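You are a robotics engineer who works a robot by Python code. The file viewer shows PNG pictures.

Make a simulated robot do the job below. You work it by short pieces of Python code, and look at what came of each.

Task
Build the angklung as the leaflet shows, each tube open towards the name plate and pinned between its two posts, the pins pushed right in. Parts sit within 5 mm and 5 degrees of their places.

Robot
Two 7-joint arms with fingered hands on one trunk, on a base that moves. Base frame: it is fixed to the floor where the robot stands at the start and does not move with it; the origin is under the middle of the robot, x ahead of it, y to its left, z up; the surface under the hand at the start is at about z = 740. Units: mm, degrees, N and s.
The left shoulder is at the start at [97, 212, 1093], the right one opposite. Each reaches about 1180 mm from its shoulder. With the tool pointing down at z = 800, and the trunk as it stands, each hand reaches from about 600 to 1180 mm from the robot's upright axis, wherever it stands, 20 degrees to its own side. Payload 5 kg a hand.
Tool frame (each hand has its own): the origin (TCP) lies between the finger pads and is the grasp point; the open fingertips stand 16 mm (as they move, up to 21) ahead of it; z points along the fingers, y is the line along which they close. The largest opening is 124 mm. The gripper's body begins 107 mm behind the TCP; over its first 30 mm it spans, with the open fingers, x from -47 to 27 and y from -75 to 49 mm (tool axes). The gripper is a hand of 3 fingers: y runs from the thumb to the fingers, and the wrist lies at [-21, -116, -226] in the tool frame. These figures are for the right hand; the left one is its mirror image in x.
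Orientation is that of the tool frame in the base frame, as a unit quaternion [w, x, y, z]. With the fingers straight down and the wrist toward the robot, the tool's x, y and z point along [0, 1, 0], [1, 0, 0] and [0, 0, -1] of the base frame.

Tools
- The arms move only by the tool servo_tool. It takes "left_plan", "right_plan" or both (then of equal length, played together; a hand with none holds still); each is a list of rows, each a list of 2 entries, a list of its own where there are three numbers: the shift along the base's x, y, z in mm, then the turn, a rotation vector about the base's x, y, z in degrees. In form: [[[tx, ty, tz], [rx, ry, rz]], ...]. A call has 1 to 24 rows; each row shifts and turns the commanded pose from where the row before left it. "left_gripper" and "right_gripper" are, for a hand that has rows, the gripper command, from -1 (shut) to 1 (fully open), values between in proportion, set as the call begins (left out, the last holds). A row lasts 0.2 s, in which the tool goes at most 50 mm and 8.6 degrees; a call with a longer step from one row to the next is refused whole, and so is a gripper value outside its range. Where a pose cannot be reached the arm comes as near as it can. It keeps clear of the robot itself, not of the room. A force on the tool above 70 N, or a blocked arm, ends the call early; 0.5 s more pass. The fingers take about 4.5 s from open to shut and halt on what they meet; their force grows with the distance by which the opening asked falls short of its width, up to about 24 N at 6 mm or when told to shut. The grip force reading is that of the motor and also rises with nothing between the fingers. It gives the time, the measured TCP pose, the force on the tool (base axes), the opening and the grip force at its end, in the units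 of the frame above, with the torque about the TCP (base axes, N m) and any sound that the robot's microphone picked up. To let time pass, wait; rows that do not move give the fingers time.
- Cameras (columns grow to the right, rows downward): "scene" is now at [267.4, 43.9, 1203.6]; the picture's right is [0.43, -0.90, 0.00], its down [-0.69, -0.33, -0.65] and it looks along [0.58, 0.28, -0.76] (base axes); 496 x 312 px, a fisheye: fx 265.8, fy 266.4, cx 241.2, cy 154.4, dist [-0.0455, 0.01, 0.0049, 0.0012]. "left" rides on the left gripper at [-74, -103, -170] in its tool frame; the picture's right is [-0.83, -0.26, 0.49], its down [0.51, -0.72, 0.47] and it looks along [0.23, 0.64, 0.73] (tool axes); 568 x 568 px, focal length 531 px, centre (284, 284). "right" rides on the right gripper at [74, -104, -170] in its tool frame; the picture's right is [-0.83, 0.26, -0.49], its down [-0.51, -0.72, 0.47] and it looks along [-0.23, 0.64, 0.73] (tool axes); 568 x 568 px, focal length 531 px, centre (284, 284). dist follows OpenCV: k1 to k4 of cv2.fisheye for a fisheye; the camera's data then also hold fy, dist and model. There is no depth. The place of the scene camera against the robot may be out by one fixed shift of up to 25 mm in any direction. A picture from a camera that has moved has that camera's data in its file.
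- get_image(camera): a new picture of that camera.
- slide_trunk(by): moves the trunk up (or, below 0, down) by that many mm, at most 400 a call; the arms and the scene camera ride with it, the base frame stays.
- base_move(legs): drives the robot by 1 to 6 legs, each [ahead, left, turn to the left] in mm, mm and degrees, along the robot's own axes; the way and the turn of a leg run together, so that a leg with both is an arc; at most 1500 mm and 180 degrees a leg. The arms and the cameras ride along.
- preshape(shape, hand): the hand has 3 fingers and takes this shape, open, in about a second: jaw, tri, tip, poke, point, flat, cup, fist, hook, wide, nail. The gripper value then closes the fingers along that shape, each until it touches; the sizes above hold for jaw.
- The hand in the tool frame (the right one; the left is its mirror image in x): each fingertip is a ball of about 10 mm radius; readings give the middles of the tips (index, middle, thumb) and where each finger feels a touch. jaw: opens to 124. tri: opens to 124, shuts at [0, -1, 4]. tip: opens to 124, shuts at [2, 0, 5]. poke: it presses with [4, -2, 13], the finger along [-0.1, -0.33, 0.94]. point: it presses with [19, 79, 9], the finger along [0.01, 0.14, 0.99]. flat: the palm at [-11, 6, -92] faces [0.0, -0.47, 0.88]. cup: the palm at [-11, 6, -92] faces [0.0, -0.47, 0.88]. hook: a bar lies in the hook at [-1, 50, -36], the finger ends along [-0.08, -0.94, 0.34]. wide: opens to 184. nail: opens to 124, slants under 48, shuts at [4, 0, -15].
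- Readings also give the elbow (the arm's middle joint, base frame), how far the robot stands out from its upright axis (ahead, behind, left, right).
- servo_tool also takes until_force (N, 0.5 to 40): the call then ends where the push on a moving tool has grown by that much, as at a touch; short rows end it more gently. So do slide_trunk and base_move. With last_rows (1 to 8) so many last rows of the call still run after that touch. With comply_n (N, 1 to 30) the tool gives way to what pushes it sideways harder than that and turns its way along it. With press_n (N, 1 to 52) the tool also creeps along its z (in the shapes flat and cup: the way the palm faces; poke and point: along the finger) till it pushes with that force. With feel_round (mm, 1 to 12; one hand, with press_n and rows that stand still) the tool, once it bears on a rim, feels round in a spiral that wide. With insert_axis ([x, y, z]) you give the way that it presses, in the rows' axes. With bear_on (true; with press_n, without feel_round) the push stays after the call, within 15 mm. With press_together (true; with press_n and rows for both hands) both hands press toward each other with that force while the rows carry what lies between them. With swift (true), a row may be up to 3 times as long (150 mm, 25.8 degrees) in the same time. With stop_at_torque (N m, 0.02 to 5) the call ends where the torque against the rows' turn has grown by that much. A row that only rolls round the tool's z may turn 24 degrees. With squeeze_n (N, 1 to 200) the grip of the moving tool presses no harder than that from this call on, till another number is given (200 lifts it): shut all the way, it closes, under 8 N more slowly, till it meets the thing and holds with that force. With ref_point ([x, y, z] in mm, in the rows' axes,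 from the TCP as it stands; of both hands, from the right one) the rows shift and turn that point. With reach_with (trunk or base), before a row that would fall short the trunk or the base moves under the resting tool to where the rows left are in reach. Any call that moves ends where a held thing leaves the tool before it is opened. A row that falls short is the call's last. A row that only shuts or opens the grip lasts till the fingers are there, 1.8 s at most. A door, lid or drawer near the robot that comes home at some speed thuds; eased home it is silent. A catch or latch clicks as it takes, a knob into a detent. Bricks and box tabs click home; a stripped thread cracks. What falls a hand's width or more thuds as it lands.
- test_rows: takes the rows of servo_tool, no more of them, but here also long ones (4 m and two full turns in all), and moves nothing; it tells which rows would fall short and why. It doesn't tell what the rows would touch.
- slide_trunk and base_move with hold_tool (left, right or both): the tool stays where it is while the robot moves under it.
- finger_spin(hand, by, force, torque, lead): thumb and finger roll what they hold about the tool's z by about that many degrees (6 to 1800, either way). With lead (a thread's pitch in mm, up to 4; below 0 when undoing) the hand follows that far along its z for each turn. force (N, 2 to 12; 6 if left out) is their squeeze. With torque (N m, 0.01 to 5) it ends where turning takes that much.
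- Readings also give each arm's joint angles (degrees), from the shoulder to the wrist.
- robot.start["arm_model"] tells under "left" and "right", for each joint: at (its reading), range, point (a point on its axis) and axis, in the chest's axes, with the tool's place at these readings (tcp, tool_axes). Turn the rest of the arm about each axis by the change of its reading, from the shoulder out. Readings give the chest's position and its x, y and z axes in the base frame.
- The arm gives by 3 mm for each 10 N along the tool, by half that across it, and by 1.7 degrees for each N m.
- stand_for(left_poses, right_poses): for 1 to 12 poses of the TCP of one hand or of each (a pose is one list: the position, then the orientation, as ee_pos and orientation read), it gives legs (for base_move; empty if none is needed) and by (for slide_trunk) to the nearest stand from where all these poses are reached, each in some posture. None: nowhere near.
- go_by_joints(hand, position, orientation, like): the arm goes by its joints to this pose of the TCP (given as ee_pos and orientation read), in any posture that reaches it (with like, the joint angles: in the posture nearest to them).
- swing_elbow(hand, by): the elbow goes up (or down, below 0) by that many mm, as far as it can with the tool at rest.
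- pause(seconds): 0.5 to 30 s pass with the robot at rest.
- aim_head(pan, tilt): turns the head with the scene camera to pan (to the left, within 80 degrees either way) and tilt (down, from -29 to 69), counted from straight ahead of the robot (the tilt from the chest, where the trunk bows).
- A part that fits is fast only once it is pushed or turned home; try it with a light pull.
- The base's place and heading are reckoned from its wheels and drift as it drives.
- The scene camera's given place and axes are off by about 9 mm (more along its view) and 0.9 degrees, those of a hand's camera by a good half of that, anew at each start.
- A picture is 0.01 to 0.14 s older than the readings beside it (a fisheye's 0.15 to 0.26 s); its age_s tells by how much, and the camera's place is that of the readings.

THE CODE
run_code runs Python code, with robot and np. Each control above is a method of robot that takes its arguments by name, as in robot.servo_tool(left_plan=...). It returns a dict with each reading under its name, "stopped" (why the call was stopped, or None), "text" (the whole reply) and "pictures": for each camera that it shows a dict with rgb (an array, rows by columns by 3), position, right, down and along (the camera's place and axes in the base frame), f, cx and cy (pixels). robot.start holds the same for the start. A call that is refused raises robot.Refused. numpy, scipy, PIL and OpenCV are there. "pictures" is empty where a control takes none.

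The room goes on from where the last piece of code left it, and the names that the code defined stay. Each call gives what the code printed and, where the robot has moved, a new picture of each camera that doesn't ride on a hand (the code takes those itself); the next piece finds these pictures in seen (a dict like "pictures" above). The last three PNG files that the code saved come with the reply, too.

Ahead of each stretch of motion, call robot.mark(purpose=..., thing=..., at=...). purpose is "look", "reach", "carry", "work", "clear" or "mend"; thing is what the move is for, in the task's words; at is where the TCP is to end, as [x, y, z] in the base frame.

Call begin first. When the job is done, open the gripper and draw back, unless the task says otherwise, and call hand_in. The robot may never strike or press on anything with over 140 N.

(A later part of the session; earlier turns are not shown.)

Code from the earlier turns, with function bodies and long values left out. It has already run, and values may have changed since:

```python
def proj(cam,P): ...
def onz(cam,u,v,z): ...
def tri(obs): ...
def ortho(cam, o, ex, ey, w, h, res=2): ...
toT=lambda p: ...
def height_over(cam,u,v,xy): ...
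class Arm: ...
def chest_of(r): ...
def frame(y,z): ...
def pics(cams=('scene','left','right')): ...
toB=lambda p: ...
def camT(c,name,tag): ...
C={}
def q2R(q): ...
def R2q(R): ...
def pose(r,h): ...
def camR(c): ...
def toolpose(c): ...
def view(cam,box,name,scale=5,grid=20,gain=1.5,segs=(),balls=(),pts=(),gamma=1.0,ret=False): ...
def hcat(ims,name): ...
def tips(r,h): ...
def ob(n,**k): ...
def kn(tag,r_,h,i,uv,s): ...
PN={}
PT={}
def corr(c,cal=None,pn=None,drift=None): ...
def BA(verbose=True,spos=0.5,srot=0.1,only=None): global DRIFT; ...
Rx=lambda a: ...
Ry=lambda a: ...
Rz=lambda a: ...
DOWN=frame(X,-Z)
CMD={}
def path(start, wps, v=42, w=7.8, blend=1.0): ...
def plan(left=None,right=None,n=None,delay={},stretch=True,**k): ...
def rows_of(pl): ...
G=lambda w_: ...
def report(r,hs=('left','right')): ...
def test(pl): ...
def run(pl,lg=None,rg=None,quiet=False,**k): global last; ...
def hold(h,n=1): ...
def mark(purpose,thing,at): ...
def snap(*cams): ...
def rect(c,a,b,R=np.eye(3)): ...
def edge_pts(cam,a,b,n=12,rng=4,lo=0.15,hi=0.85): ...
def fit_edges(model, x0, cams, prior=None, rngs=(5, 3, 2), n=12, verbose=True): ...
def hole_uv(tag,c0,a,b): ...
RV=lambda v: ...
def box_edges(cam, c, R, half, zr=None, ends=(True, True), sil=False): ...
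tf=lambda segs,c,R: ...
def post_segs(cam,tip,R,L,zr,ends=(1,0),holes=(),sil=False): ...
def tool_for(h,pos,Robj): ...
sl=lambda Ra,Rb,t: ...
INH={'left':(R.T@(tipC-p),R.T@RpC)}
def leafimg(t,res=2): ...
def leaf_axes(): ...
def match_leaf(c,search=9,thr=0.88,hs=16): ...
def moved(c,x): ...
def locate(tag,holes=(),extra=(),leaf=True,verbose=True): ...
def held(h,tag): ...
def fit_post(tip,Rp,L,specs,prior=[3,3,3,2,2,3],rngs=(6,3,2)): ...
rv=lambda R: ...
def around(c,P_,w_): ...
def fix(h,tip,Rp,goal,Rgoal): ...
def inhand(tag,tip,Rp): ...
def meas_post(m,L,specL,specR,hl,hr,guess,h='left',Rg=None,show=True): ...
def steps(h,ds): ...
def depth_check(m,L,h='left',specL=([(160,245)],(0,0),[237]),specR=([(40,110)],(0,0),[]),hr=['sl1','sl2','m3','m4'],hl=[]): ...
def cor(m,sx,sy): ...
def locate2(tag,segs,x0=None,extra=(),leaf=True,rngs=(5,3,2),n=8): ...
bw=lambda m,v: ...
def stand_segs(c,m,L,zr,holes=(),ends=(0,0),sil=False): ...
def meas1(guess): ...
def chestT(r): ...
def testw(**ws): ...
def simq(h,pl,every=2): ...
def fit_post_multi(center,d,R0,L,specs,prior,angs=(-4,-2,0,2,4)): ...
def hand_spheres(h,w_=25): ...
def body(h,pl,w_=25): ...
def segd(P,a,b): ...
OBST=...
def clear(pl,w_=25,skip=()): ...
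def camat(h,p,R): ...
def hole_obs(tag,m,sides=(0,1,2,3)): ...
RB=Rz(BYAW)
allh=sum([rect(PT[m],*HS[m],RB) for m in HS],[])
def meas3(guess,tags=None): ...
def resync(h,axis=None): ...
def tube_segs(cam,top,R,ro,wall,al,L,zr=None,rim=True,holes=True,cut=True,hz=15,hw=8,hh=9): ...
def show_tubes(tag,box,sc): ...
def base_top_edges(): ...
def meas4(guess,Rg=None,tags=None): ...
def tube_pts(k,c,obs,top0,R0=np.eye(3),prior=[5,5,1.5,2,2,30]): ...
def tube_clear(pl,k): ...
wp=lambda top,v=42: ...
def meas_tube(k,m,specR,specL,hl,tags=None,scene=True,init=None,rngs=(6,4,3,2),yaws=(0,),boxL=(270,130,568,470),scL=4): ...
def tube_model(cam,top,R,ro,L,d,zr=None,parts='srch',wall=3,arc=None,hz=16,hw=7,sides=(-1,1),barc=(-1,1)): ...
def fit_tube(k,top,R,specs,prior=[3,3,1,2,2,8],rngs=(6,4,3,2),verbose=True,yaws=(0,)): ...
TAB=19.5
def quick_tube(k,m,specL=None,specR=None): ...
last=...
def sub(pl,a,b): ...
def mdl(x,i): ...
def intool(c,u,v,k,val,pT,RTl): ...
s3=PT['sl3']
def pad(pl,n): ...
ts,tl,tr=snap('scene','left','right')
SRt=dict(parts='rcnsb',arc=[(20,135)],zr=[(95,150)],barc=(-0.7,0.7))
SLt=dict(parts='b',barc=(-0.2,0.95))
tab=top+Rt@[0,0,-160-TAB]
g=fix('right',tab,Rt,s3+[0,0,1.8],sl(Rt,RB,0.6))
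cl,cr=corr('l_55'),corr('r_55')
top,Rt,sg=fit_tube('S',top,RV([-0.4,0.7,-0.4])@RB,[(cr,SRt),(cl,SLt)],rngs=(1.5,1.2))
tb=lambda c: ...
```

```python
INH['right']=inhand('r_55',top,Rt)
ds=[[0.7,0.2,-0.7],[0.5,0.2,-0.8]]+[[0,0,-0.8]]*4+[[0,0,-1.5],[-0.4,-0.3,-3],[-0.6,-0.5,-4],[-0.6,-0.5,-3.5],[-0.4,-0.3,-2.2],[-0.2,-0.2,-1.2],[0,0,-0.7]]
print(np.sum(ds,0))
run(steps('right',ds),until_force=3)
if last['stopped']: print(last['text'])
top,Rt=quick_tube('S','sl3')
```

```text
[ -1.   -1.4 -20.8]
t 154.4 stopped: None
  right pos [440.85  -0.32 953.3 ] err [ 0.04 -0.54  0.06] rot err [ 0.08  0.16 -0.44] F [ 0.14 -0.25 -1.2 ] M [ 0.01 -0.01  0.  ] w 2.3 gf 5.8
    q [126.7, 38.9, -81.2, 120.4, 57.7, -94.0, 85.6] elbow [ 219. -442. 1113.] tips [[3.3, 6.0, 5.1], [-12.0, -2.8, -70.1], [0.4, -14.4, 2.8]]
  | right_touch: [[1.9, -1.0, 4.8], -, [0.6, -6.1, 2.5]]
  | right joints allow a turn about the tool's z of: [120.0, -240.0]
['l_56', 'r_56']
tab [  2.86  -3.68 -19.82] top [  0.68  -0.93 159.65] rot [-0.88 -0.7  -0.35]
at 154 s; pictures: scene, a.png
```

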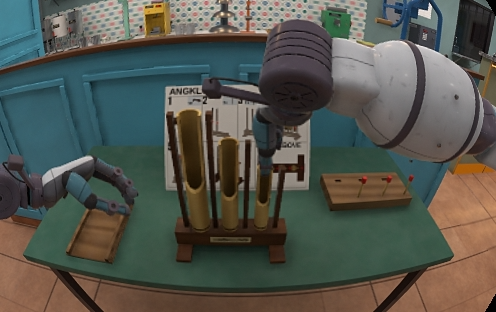

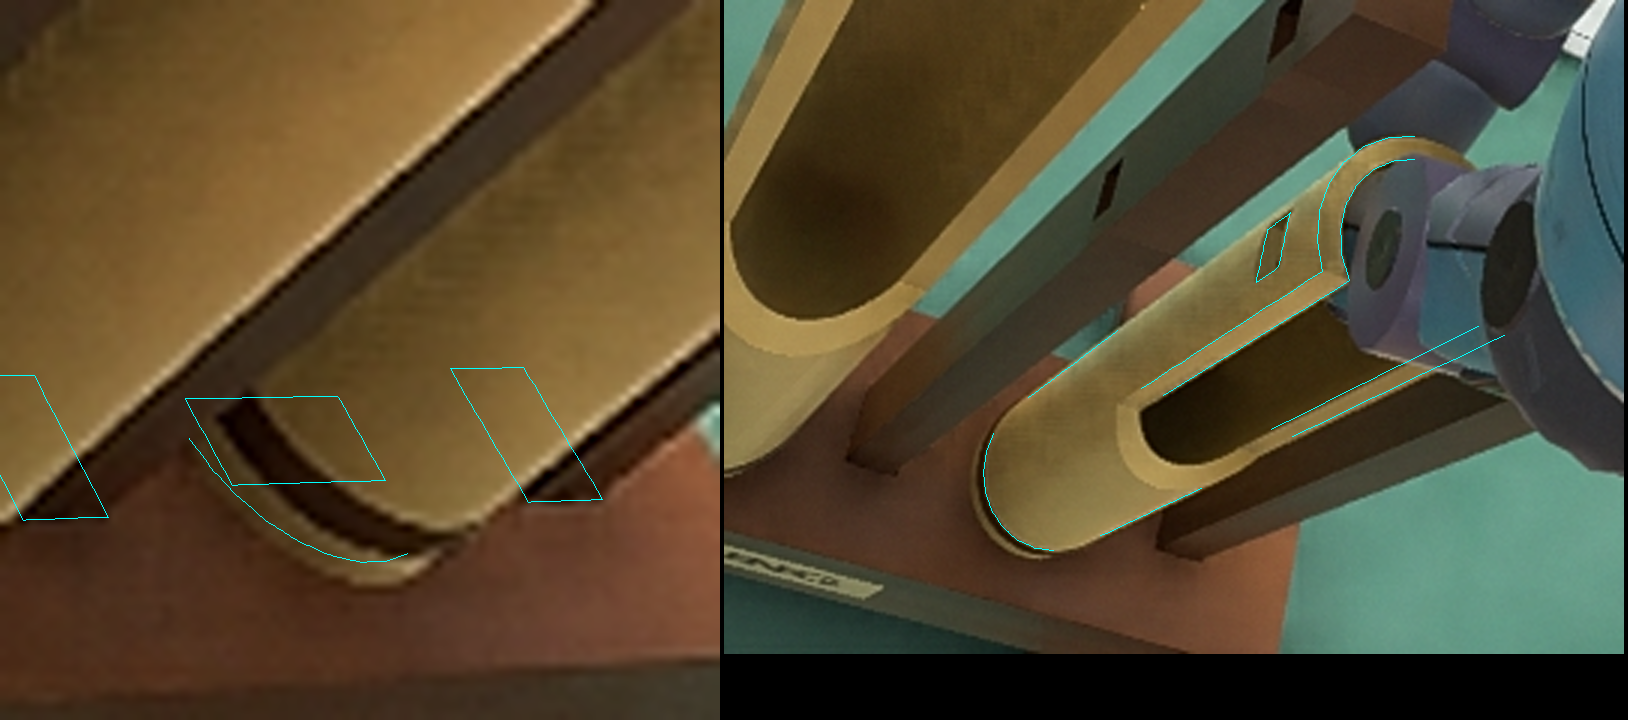

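```python
p,R=CMD['right']
mark('clear','small tube',p+[12,-45,55])
run(steps('right',[[1.4,0.5,0.3],[1.2,0.4,1.2]]),rg=G(13))
OBST['TS']=(PT['sl3'].copy(),PT['sl3']+[0,0,148],15.2)
if not last['stopped']:
    p,R=CMD['right']
    pl=plan(right=[(p+[0,0,22],R,8),(p+[2,-6,38],R,16),(p+[14,-50,48],sl(R,DOWN,0.6),25)])
    clear(pl,13,skip=('TS',)); print(pl['right'][0]-p)
tr,=snap('right'); view(C[tr],(60,330,380,568),'a.png',4,0,1.4)
```

```text
t 155.3 stopped: None
  right pos [442.13   0.57 953.9 ] err [-1.27 -0.55 -0.84] rot err [ 0.08  0.16 -0.44] F [ 0.29 -0.08  0.7 ] M [-0.02 -0.04 -0.03] w 5.4 gf 0.0
    q [126.8, 38.6, -81.1, 119.9, 57.7, -94.0, 85.4] elbow [ 220. -442. 1111.] tips [[4.5, 7.5, 5.0], [-12.0, -2.8, -70.1], [0.9, -16.1, 2.9]]
  | right_touch: [-, -, [-0.4, -16.5, -0.1]]
  | right joints allow a turn about the tool's z of: [120.0, -240.0]
right [(10, 'p3', 0, 11), (15, 'p4', 0, 10), (32, 'TM', 0, 11), (64, 'p2', 0, 13)]
arms 234.0 (np.int64(0), np.int64(0), np.int64(11))
[[  0.    -0.    -0.  ]
 [  0.    -0.     1.86]
 [  0.    -0.     7.38]
 [  0.01  -0.03  15.07]
 [  0.56  -1.67  24.78]
 [  3.13 -10.46  35.54]
 [  8.12 -28.45  43.09]
 [ 12.53 -44.59  46.77]
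 [ 14.   -50.    48.  ]]
['r_57']
at 155 s; pictures: scene, a.png
```

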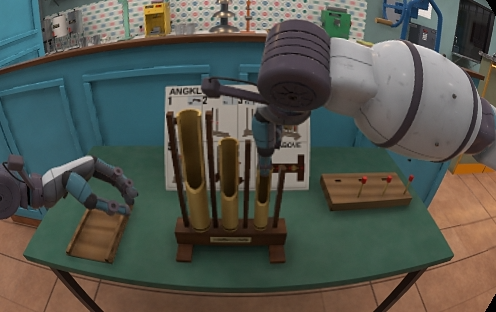

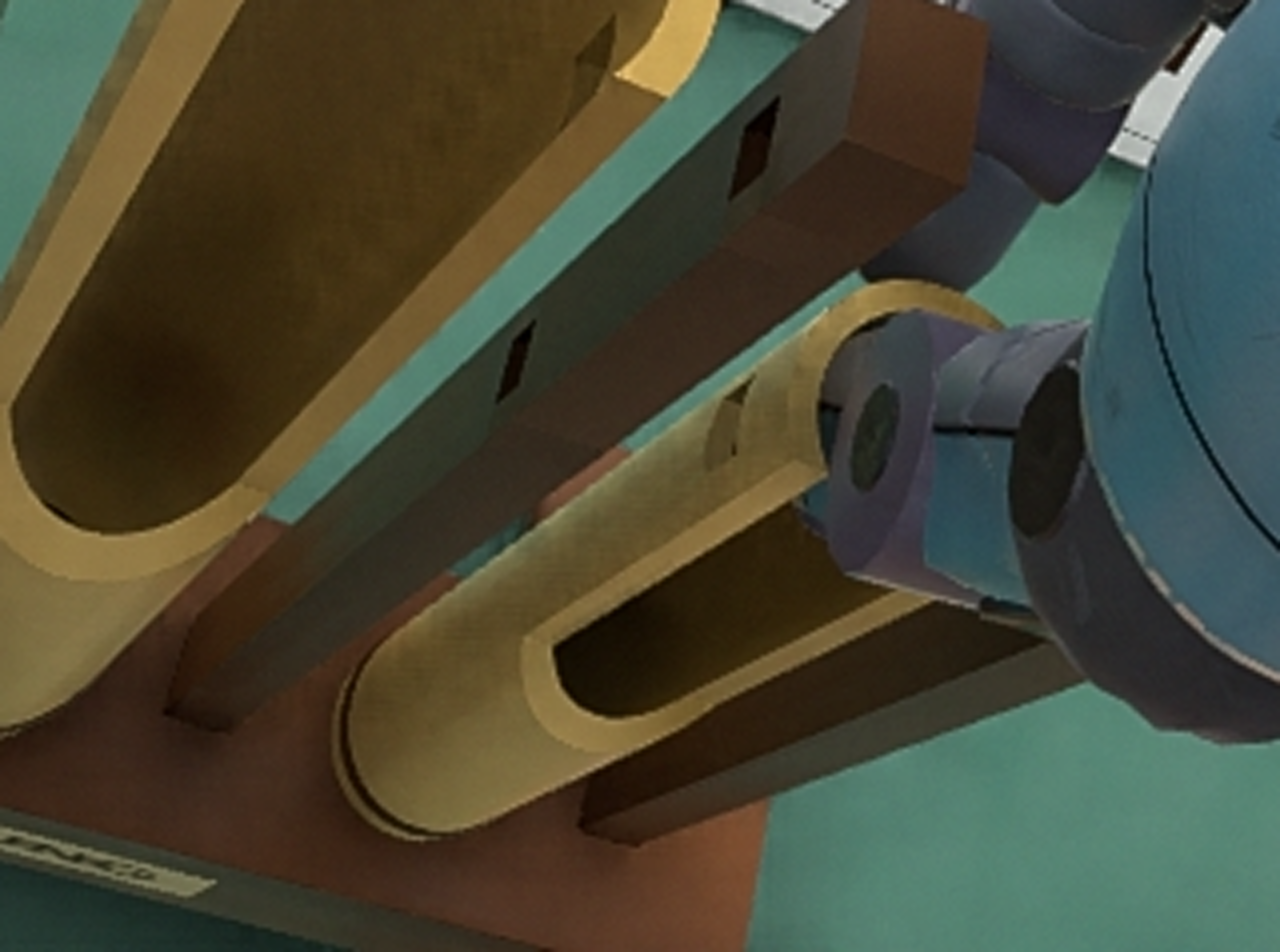

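```python
run(steps('right',[[0,0,0.5],[0,0,1.5],[0,0,3],[0,0,4],[0,0,5]]))
tl,tr=snap('left','right'); cl=locate(tl,[],verbose=False); cr=locate(tr,[])
topS=s3+[0,0,160]
hcat([view(cl,around(cl,s3+[0,0,12],40),'',8,0,1.6,segs=tf(tube_model(cl,topS,RB,15.15,160,7.4,**SLt),topS,RB),ret=True),view(cr,(60,330,380,568),'',3,0,1.5,segs=tf(tube_model(cr,topS,RB,15.15,160,7.4,hw=7.6,**SRt),topS,RB),ret=True)],'a.png')
```

```text
t 157.0 stopped: None
  right pos [442.73   0.09 968.8 ] err [-0.68 -1.03  0.06] rot err [ 0.08  0.17 -0.53] F [-0.84  0.34  0.1 ] M [-0.01  0.01 -0.01] w 10.4 gf 0.1
    q [128.3, 38.5, -81.0, 119.5, 59.2, -94.2, 85.0] elbow [ 221. -440. 1126.] tips [[3.1, 11.6, 5.0], [-12.0, -2.8, -70.1], [0.7, -18.8, 3.6]]
  | right_touch: [-, -, [0.4, -19.3, 0.4]]
  | right joints allow a turn about the tool's z of: [120.0, -240.0]
['l_58', 'r_58']
r_58 leaf 15 pn [-1.   -0.64  0.11 -0.04  0.13 -0.06] max px 1.4780353798863928
at 157 s; pictures: scene, a.png
```

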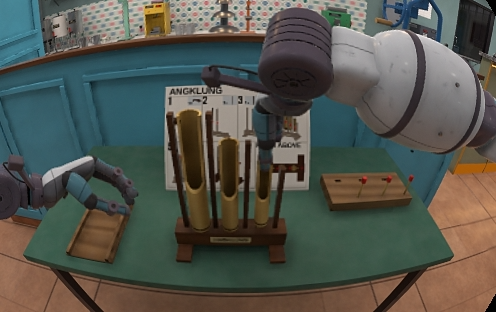

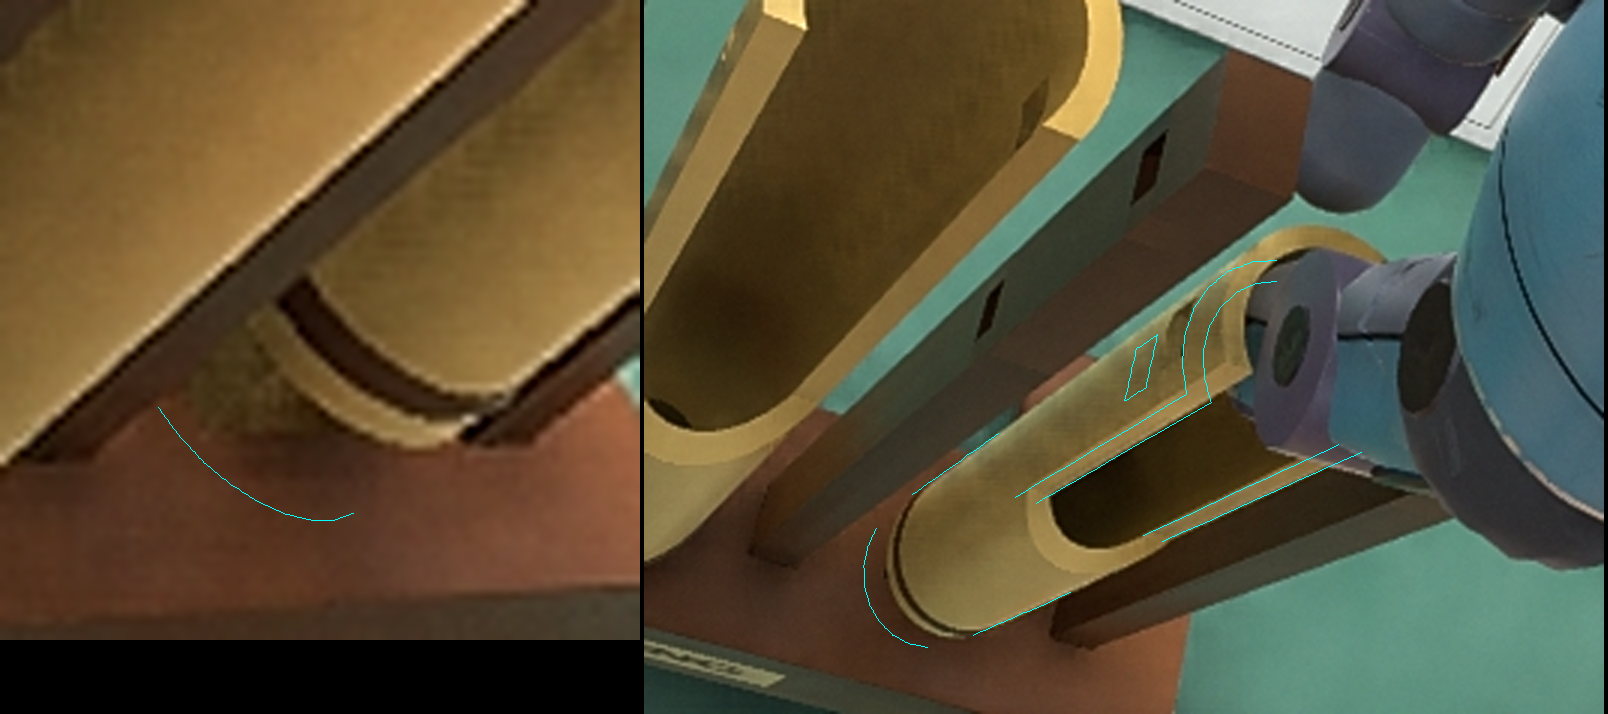

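```python
pT,RTl=toolpose(moved(C[tr],PN[tr])); th=pT+RTl@np.array(last['right_fingertips'][2]); print('thumb',th-topS)
def mdl(x,i):
    c,kw=[(cr,SRt),(cl,SLt)][i]
    return tf(SG[i],topS+x[:3],RV(x[3:6])@RB)
x0=np.array([-2.5,0,15,0,-0.8,0])
SG=[tube_model(c,topS+x0[:3],RB,15.15,160,7.4,wall=3.2,hw=7.6,**kw) for c,kw in [(cr,SRt),(cl,SLt)]]
x=fit_edges(mdl,x0,[cr,cl],prior=[3,3,1.5,2,2,5],rngs=(3,2,1.5),n=6)
top,Rt=topS+x[:3],RV(x[3:])@RB; print('foot',top+Rt@[0,0,-160]-s3,'thumb in tube',Rt.T@(th-top))
hcat([view(cl,around(cl,s3+[0,0,12],40),'',8,0,1.6,segs=mdl(x,1)+allh,ret=True),view(cr,(60,330,380,568),'',3,0,1.5,segs=mdl(x,0),ret=True)],'a.png')
```

```text
thumb [ 1.04  1.56 10.23]
fit [-2.55  0.15 13.27 -0.76 -1.47  4.13] median px 0.6411218586934633
foot [ 1.63 -1.83 13.34] thumb in tube [ 3.61  1.17 -3.11]
at 157 s; pictures: a.png
```

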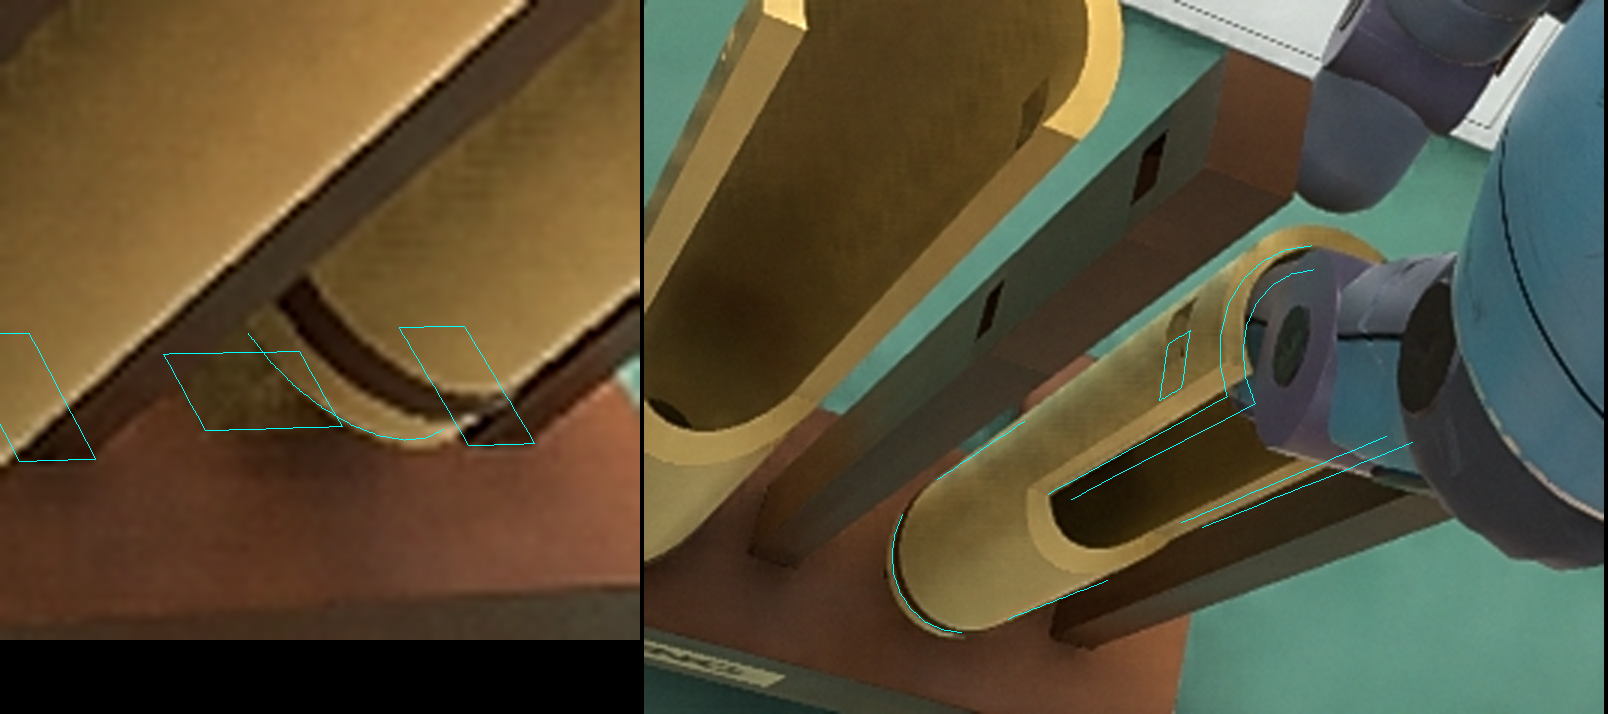

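```python
x=fit_edges(mdl,[0.8,0.7,13.8,0,0,0],[cr,cl],prior=[3,3,1.5,2,2,5],rngs=(2,1.5),n=6)
top,Rt=topS+x[:3],RV(x[3:])@RB; print('foot',top+Rt@[0,0,-160]-s3,'thumb in tube',Rt.T@(th-top))
p,R=CMD['right']; tt=np.array([0.7,-19.3,3.6]); piv=p+R@tt
dz=-np.clip(x[2],12.5,14.5)
ps=[p];Rs=[R]
for f,a in [(0.2,0),(0.5,0),(0.8,0),(0.97,0.5),(1,2.5),(1,6),(1,10),(1,14),(0.97,17),(0.9,18)]:
    Rn=RV(a*R[:,0])@R; ps.append(piv+[0,-0.6*min(f,1),dz*f]-Rn@tt); Rs.append(Rn)
pl={'right':(np.array(ps),np.array(Rs))}
test(pl); clear(pl,16,skip=('TS',))
hcat([view(cl,around(cl,s3+[0,0,12],40),'',8,0,1.6,segs=mdl(x,1)+allh,ret=True),view(cr,(60,330,380,568),'',3,0,1.5,segs=mdl(x,0),ret=True)],'a.png')
```

```text
fit [-0.08  1.21 14.5  -0.77 -0.07 -0.42] median px 0.19697709178653489
foot [ 0.12 -0.93 14.52] thumb in tube [ 1.12  0.4  -4.26]
10 rows: every row is in reach
right fingertips at the last pose, as now bent (base frame): [[435.0, 125.0, 941.0], [446.0, 108.0, 1016.0], [409.0, 117.0, 950.0]]
right [(9, 'p3', 10, 12), (15, 'p4', 6, 10), (32, 'TM', 9, 12), (64, 'p2', 7, 13)]
arms 234.0 (np.int64(4), np.int64(0), np.int64(11))
at 157 s; pictures: scene, a.png
```

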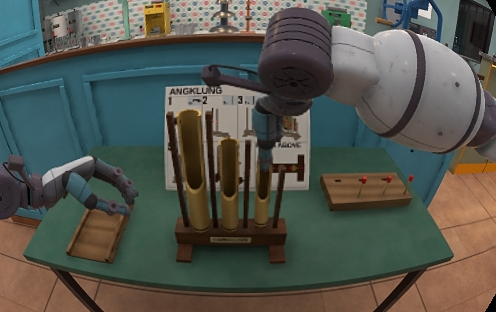

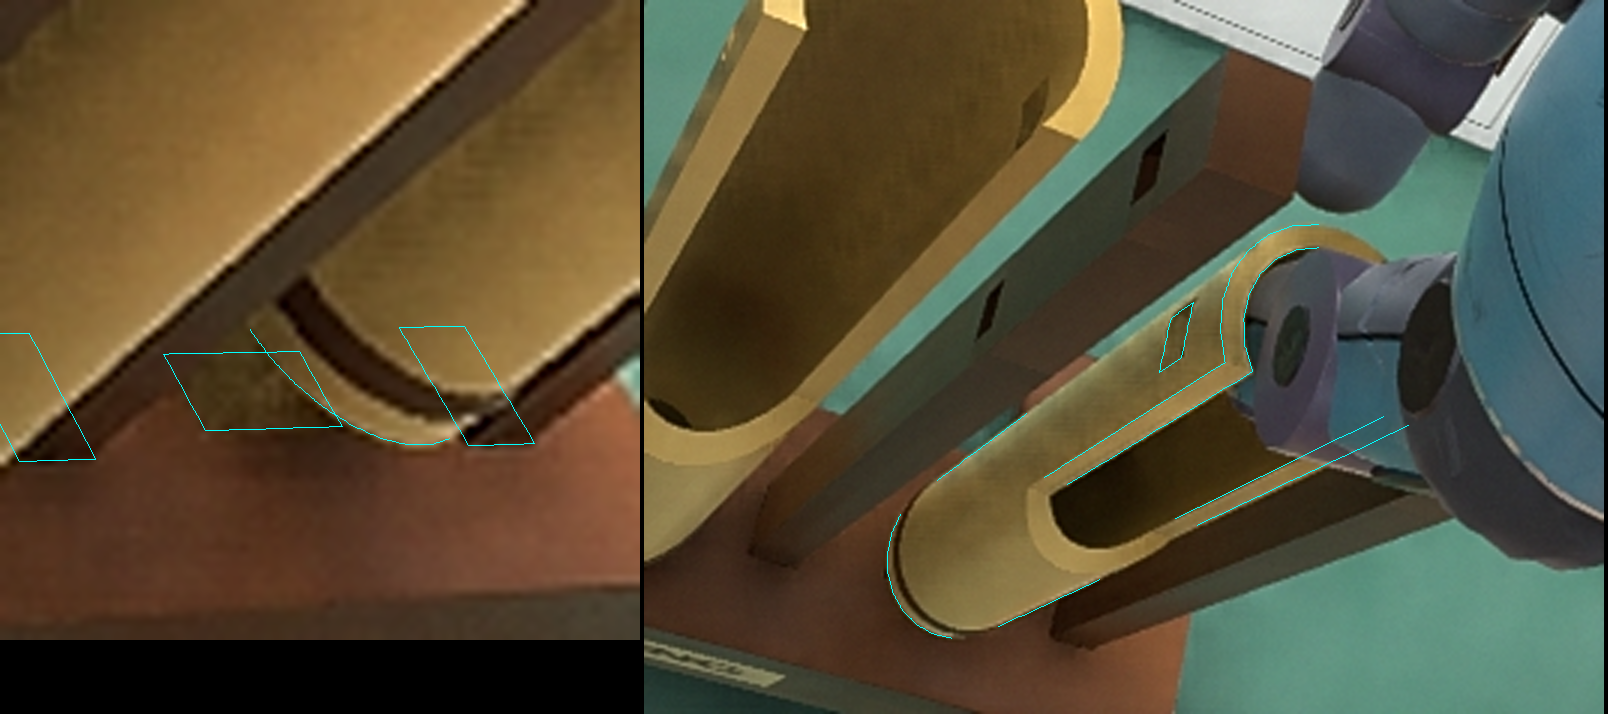

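```python
dz=-13.8
ps=[p];Rs=[R]
for f,a in [(0.2,0),(0.5,0),(0.8,0),(0.97,0.5),(1,2.5),(1,6),(1,10),(1,14),(0.97,17),(0.9,18)]:
    Rn=RV(a*R[:,0])@R; ps.append(piv+[0,-0.9*min(f,1),dz*f]-Rn@tt); Rs.append(Rn)
pl={'right':(np.array(ps),np.array(Rs))}
mark('mend','small tube',ps[-1])
run(pl,until_force=4)
def look_S():
    global tl,tr,cl,cr
    tl,tr=snap('left','right'); cl=locate(tl,[],verbose=False); cr=locate(tr,[])
    pT,RTl=toolpose(moved(C[tr],PN[tr])); print('thumb',pT+RTl@np.array(last['right_fingertips'][2])-topS)
    hcat([view(cl,around(cl,s3+[0,0,12],40),'',8,0,1.6,segs=tf(tube_model(cl,topS,RB,15.15,160,7.4,**SLt),topS,RB),ret=True),view(cr,(60,280,380,568),'',3,0,1.5,segs=tf(tube_model(cr,topS,RB,15.15,160,7.4,hw=7.6,**SRt),topS,RB),ret=True)],'a.png')
look_S()
```

```text
t 159.7 stopped: None
  right pos [443.34   0.44 948.9 ] err [-0.37 -0.03 -1.28] rot err [ 0.16  0.16 -0.42] F [ 0.39 -0.83  0.7 ] M [ 0.01 -0.    0.  ] w 13.5 gf 0.0
    q [126.4, 36.7, -78.9, 108.9, 75.1, -94.8, 77.3] elbow [ 231. -425. 1111.] tips [[2.5, 15.6, 5.2], [-11.2, -3.8, -56.8], [0.1, -18.0, 3.9]]
  | right joints allow a turn about the tool's z of: [130.0, -220.0]
['l_59', 'r_59']
r_59 leaf 11 pn [ 0.18 -1.21 -0.28 -0.14  0.17  0.04] max px 2.474869340791855
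thumb [ 0.85 -0.17 -3.22]
at 160 s; pictures: scene, a.png
```

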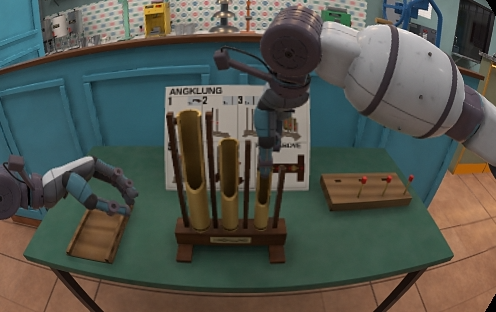

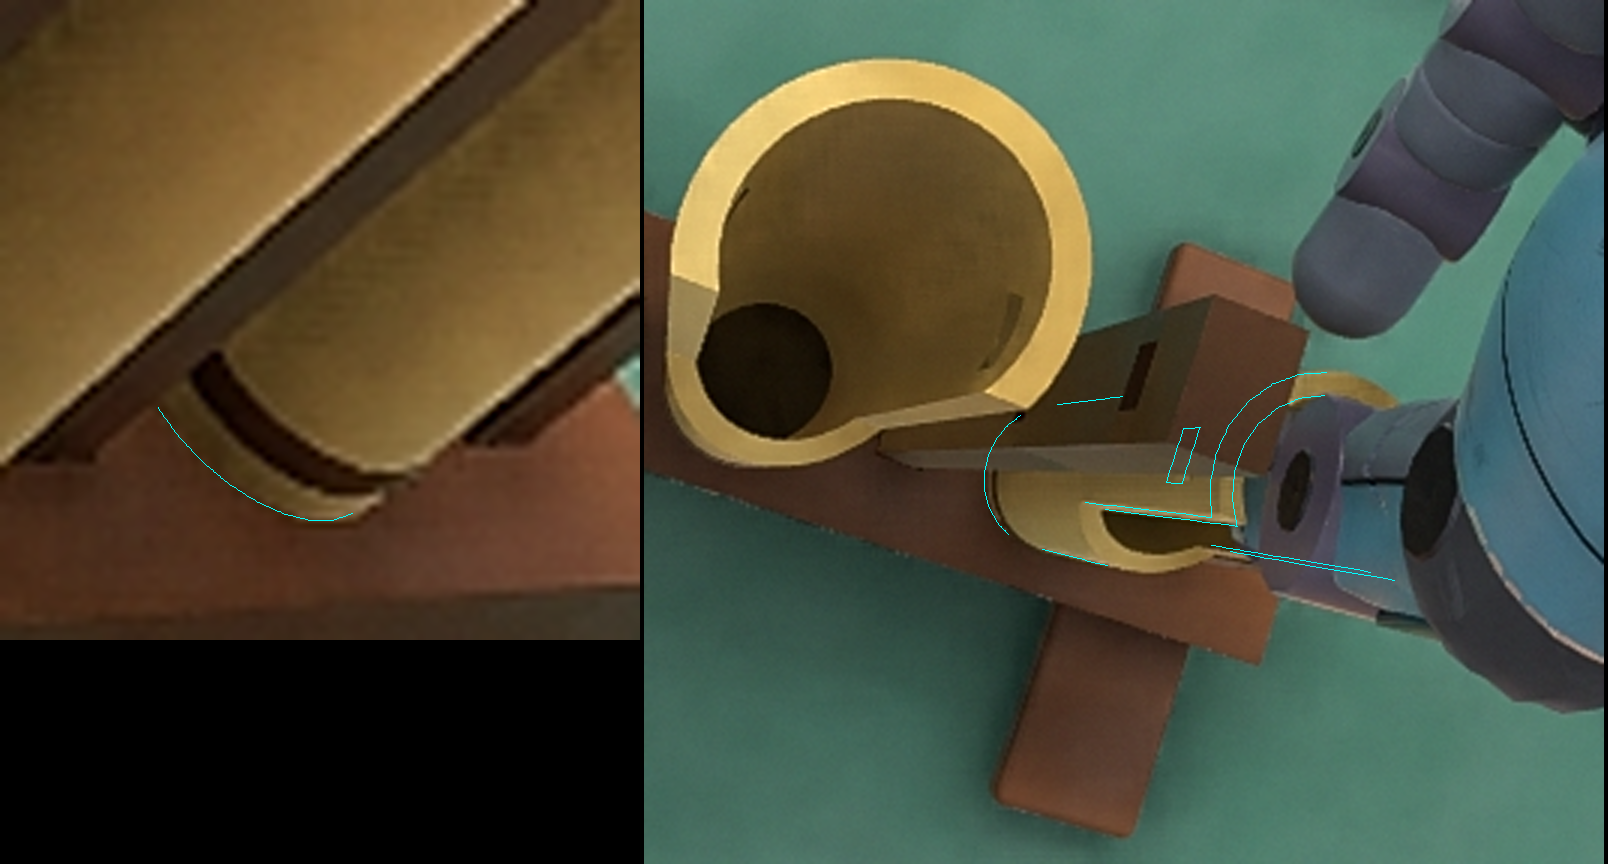

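```python
p,R=CMD['right']
end=np.array([462,-60,1000.])
mark('clear','small tube',end)
pl=plan(right=[(p+[-0.6,0,20],R,7),(p+[2,-6,38],R,16),(end,sl(R,DOWN,0.7),25)])
clear(pl,14,skip=('TS',)); print(pl['right'][0]-p)
run(pl)
look_S()
```

```text
right [(9, 'p3', 0, 12), (14, 'p4', 0, 10), (32, 'TM', 0, 12), (65, 'p2', 2, 13)]
arms 237.0 (np.int64(0), np.int64(0), np.int64(11))
[[ -0.     0.     0.  ]
 [ -0.05   0.     1.56]
 [ -0.18   0.     6.06]
 [ -0.38   0.    12.59]
 [ -0.12  -0.94  20.54]
 [  1.62  -5.8   31.21]
 [  5.96 -19.38  40.09]
 [ 12.23 -40.21  45.42]
 [ 16.73 -55.25  48.68]
 [ 18.29 -60.46  49.82]]
t 161.9 stopped: None
  right pos [462.02 -60.57 999.2 ] err [ 0.02 -0.57 -0.8 ] rot err [ 0.09  0.16 -0.36] F [ 0.12  0.07 -0.1 ] M [-0.05 -0.01 -0.01] w 13.5 gf 0.0
    q [129.5, 44.0, -77.4, 113.9, 68.9, -91.6, 69.7] elbow [ 193. -475. 1133.] tips [[2.5, 15.6, 5.2], [-11.2, -3.8, -56.8], [0.1, -18.0, 3.9]]
  | right joints allow a turn about the tool's z of: [130.0, -220.0]
['l_60', 'r_60']
r_60 leaf 16 pn [ 0.25  0.1  -0.6  -0.08  0.15  0.04] max px 9.177904418063605
thumb [ 19.61 -60.5   42.8 ]
at 162 s; pictures: scene, a.png
```

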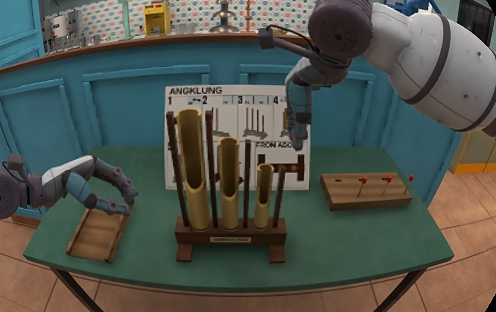

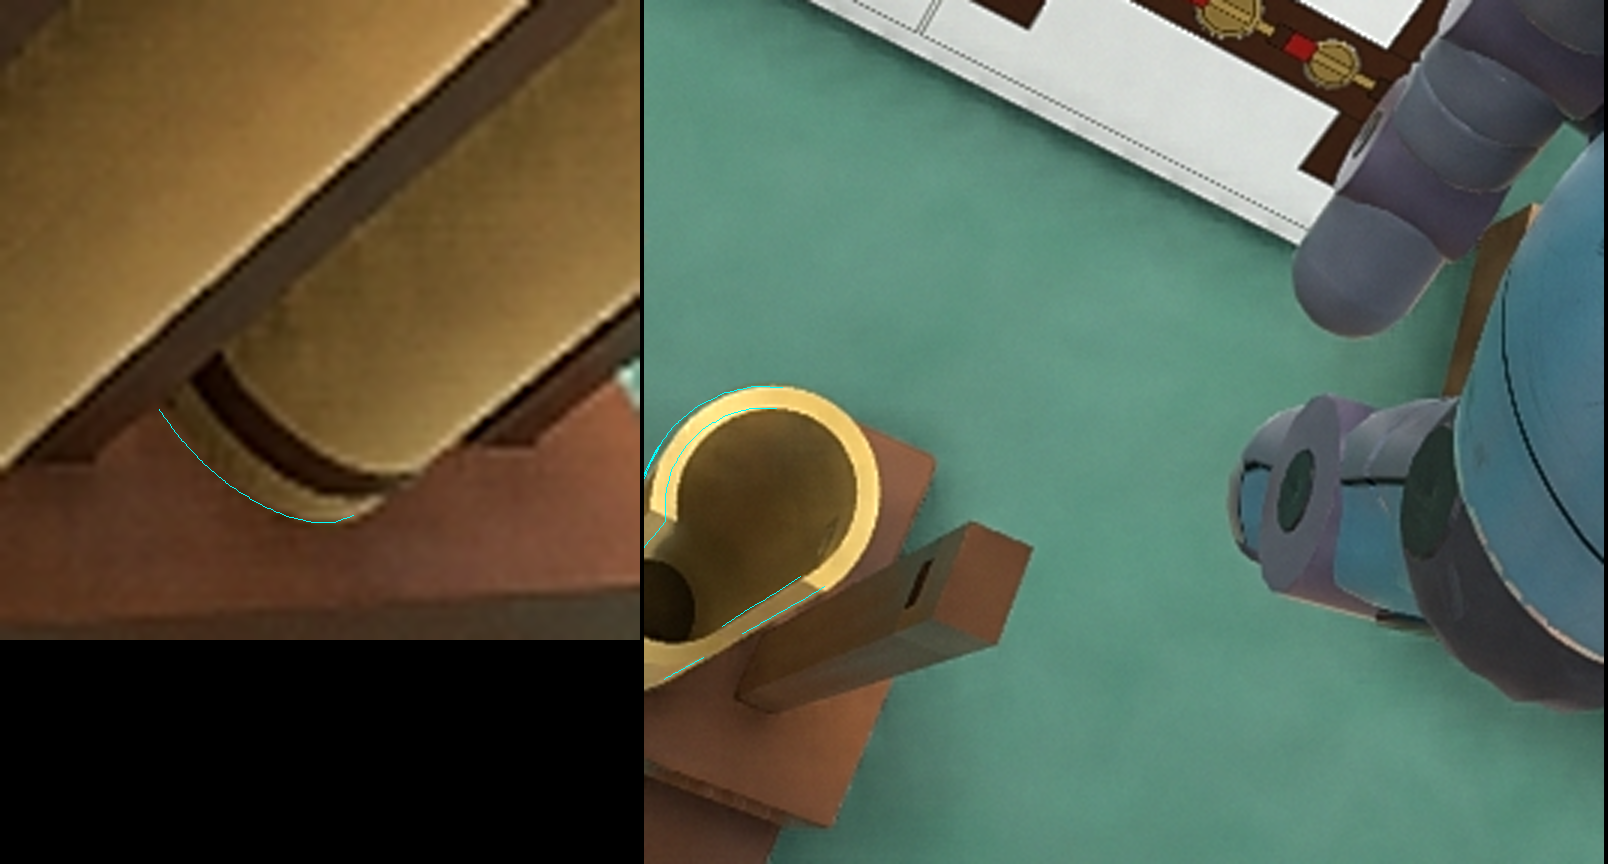

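```python
PIN=[np.array([538,y,832.]) for y in(-286.5,-371.5,-456.5)]
for tg,c in C.items():
    if not tg.startswith('r'): continue
    c=corr(tg); o=[]
    for i,P_ in enumerate(PIN):
        if (P_-c['position'])@c['along']<50: continue
        u=proj(c,P_)
        if 5<u[0]<563 and 5<u[1]<563: o.append((i,u.round().tolist(),round(np.linalg.norm(P_-c['position']))))
    if o: print(tg,o)
view(C['r_60'],(0,0,568,400),'a.png',3,40,1.1)
```

```text
r1 [(0, [424.0, 499.0], 598), (1, [486.0, 532.0], 652), (2, [543.0, 563.0], 712)]
r_28 [(0, [514.0, 331.0], 353)]
r_29 [(0, [515.0, 331.0], 353)]
r_30 [(0, [515.0, 330.0], 353)]
r_35 [(0, [500.0, 522.0], 695), (1, [551.0, 533.0], 762)]
r_36 [(0, [523.0, 541.0], 688)]
r_37 [(0, [523.0, 539.0], 688)]
r_38 [(0, [522.0, 540.0], 690)]
r_39 [(0, [522.0, 540.0], 690)]
r_40 [(0, [523.0, 540.0], 690)]
r_41 [(0, [523.0, 540.0], 690)]
r_42 [(0, [540.0, 537.0], 678)]
r_46 [(0, [515.0, 502.0], 608)]
r_47 [(0, [515.0, 502.0], 608)]
r_48 [(0, [517.0, 497.0], 613)]
r_49 [(0, [536.0, 496.0], 598)]
r_54 [(0, [510.0, 461.0], 534)]
r_55 [(0, [517.0, 464.0], 532)]
r_56 [(0, [535.0, 457.0], 518)]
r_57 [(0, [536.0, 462.0], 519)]
r_58 [(0, [521.0, 465.0], 527)]
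r_60 [(0, [453.0, 477.0], 499), (1, [527.0, 514.0], 555)]
at 162 s; pictures: a.png
```

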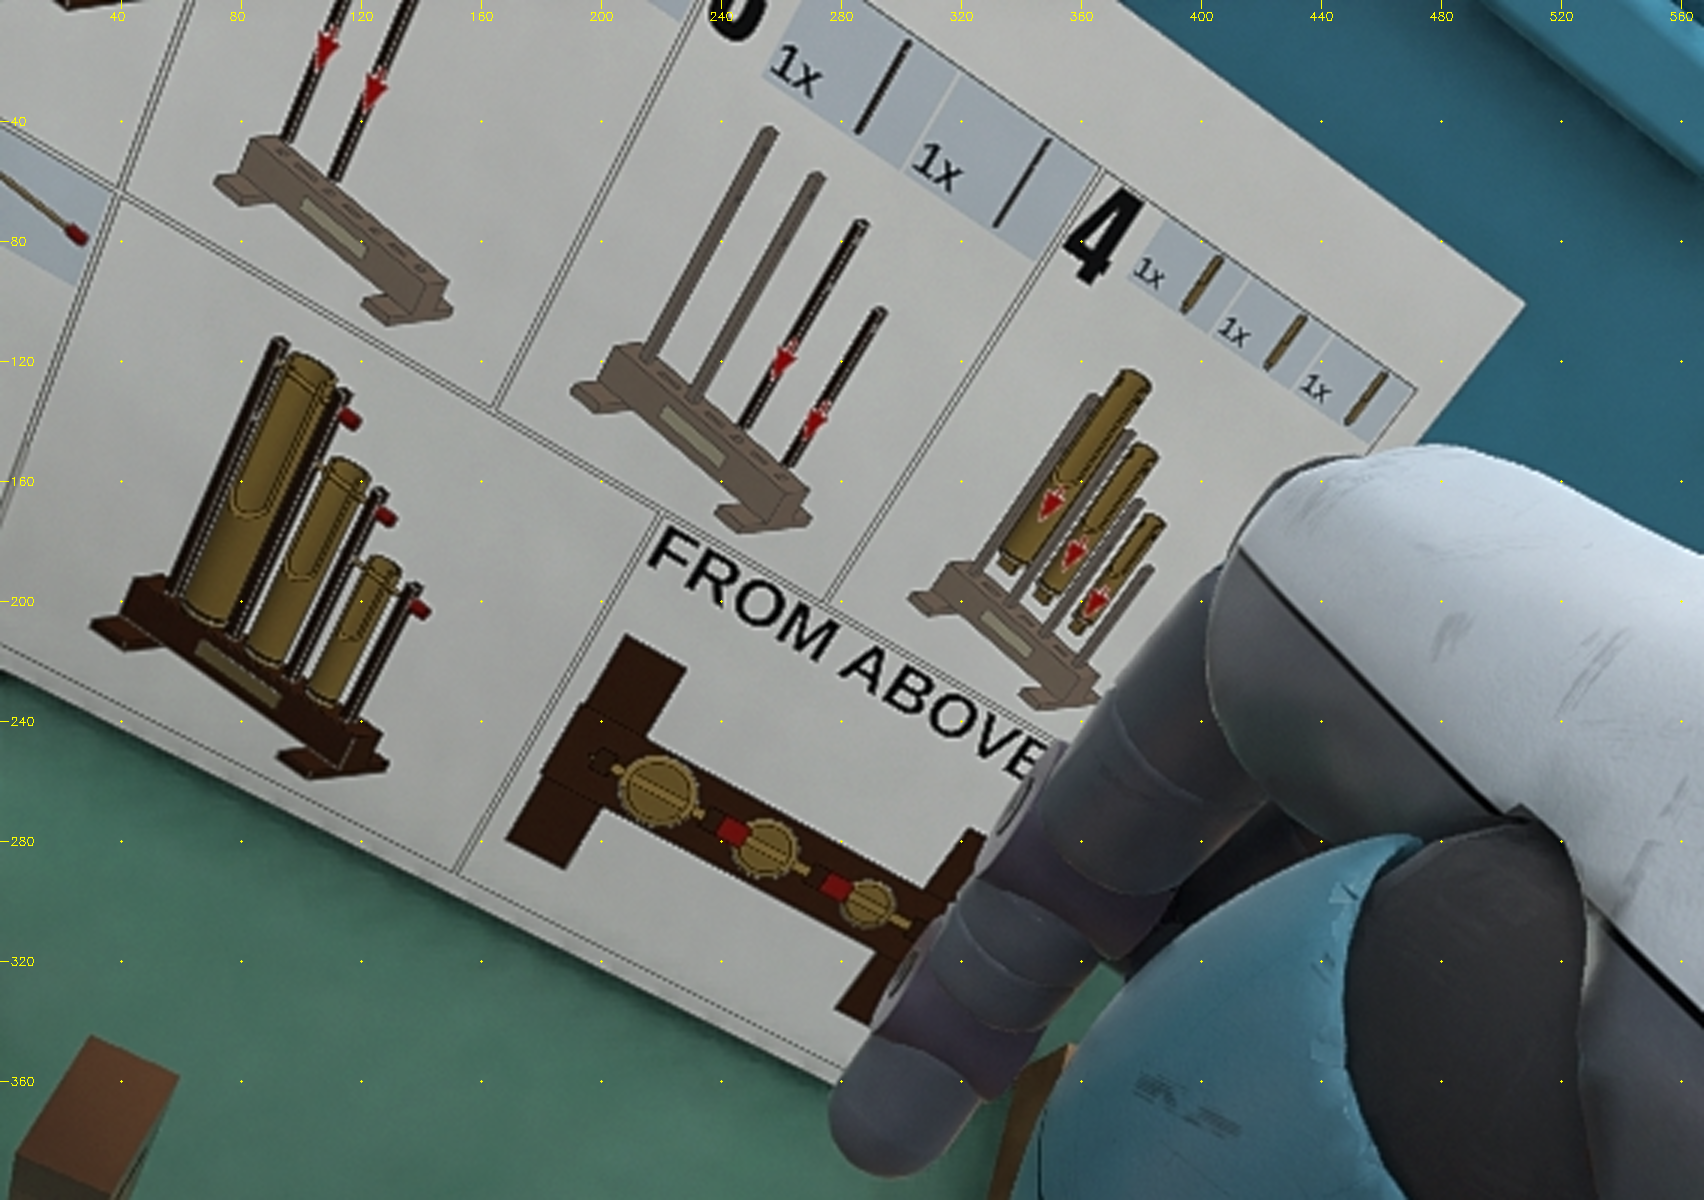

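```python
def cyl_segs(cam,o_,R,r_,z0,z1,rings=(1,1),sil=True,n=6):
    o=R.T@(cam['position']-o_); az=np.arctan2(o[1],o[0]); dd=np.arccos(min(1,r_/np.hypot(o[0],o[1]))); S_=[]
    P_=lambda a,z:[r_*np.cos(a),r_*np.sin(a),z]
    if sil: S_+=[(P_(az+s*dd,z0),P_(az+s*dd,z1)) for s in(-1,1)]
    for k,z in zip(rings,(z0,z1)):
        if k==1: aa=np.linspace(az-dd,az+dd,n+1)
        elif k==2: aa=np.linspace(az+dd,az+2*np.pi-dd,n+1)
        else: continue
        S_+=[(P_(aa[i],z),P_(aa[i+1],z)) for i in range(n)]
    return S_
# pin frame: origin under the head, z toward the head's top
tags=['r_47','r_54','r_58','r_56','r_37']
cams=[locate(t_,[],verbose=False) for t_ in tags]+[locate('s_54',[],verbose=False)]
def pm(x,i):
    o=x[:3]; R=RV([x[3],x[4],0])
    return tf(np.array(cyl_segs(cams[i],o,R,x[5],0,x[6],rings=(1,2),n=4)+cyl_segs(cams[i],o,R,x[7],-50,-8,rings=(0,0))),o,R)
x=fit_edges(pm,[538,-286.5,824,0,0,6.5,16,2.5],cams,prior=[3,3,3,2,2,1,2,0.5],rngs=(3,2,1.5),n=4)
hcat([view(c,around(c,x[:3]-[0,0,18],36),'',5 if i<3 else 5,0,1.4,segs=pm(x,i),ret=True) for i,c in enumerate(cams) if i in(0,1,3,5)],'a.png')
hcat([view(c,around(c,x[:3]-[0,0,18],36),'',9,0,1.4,ret=True) for i,c in enumerate(cams) if i in(1,3)],'b.png')
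```

```text
fit [ 536.2  -286.09  824.92    2.05    1.42    6.71   15.62    2.7 ] median px 0.21918690149362158
at 162 s; pictures: a.png, b.png
```

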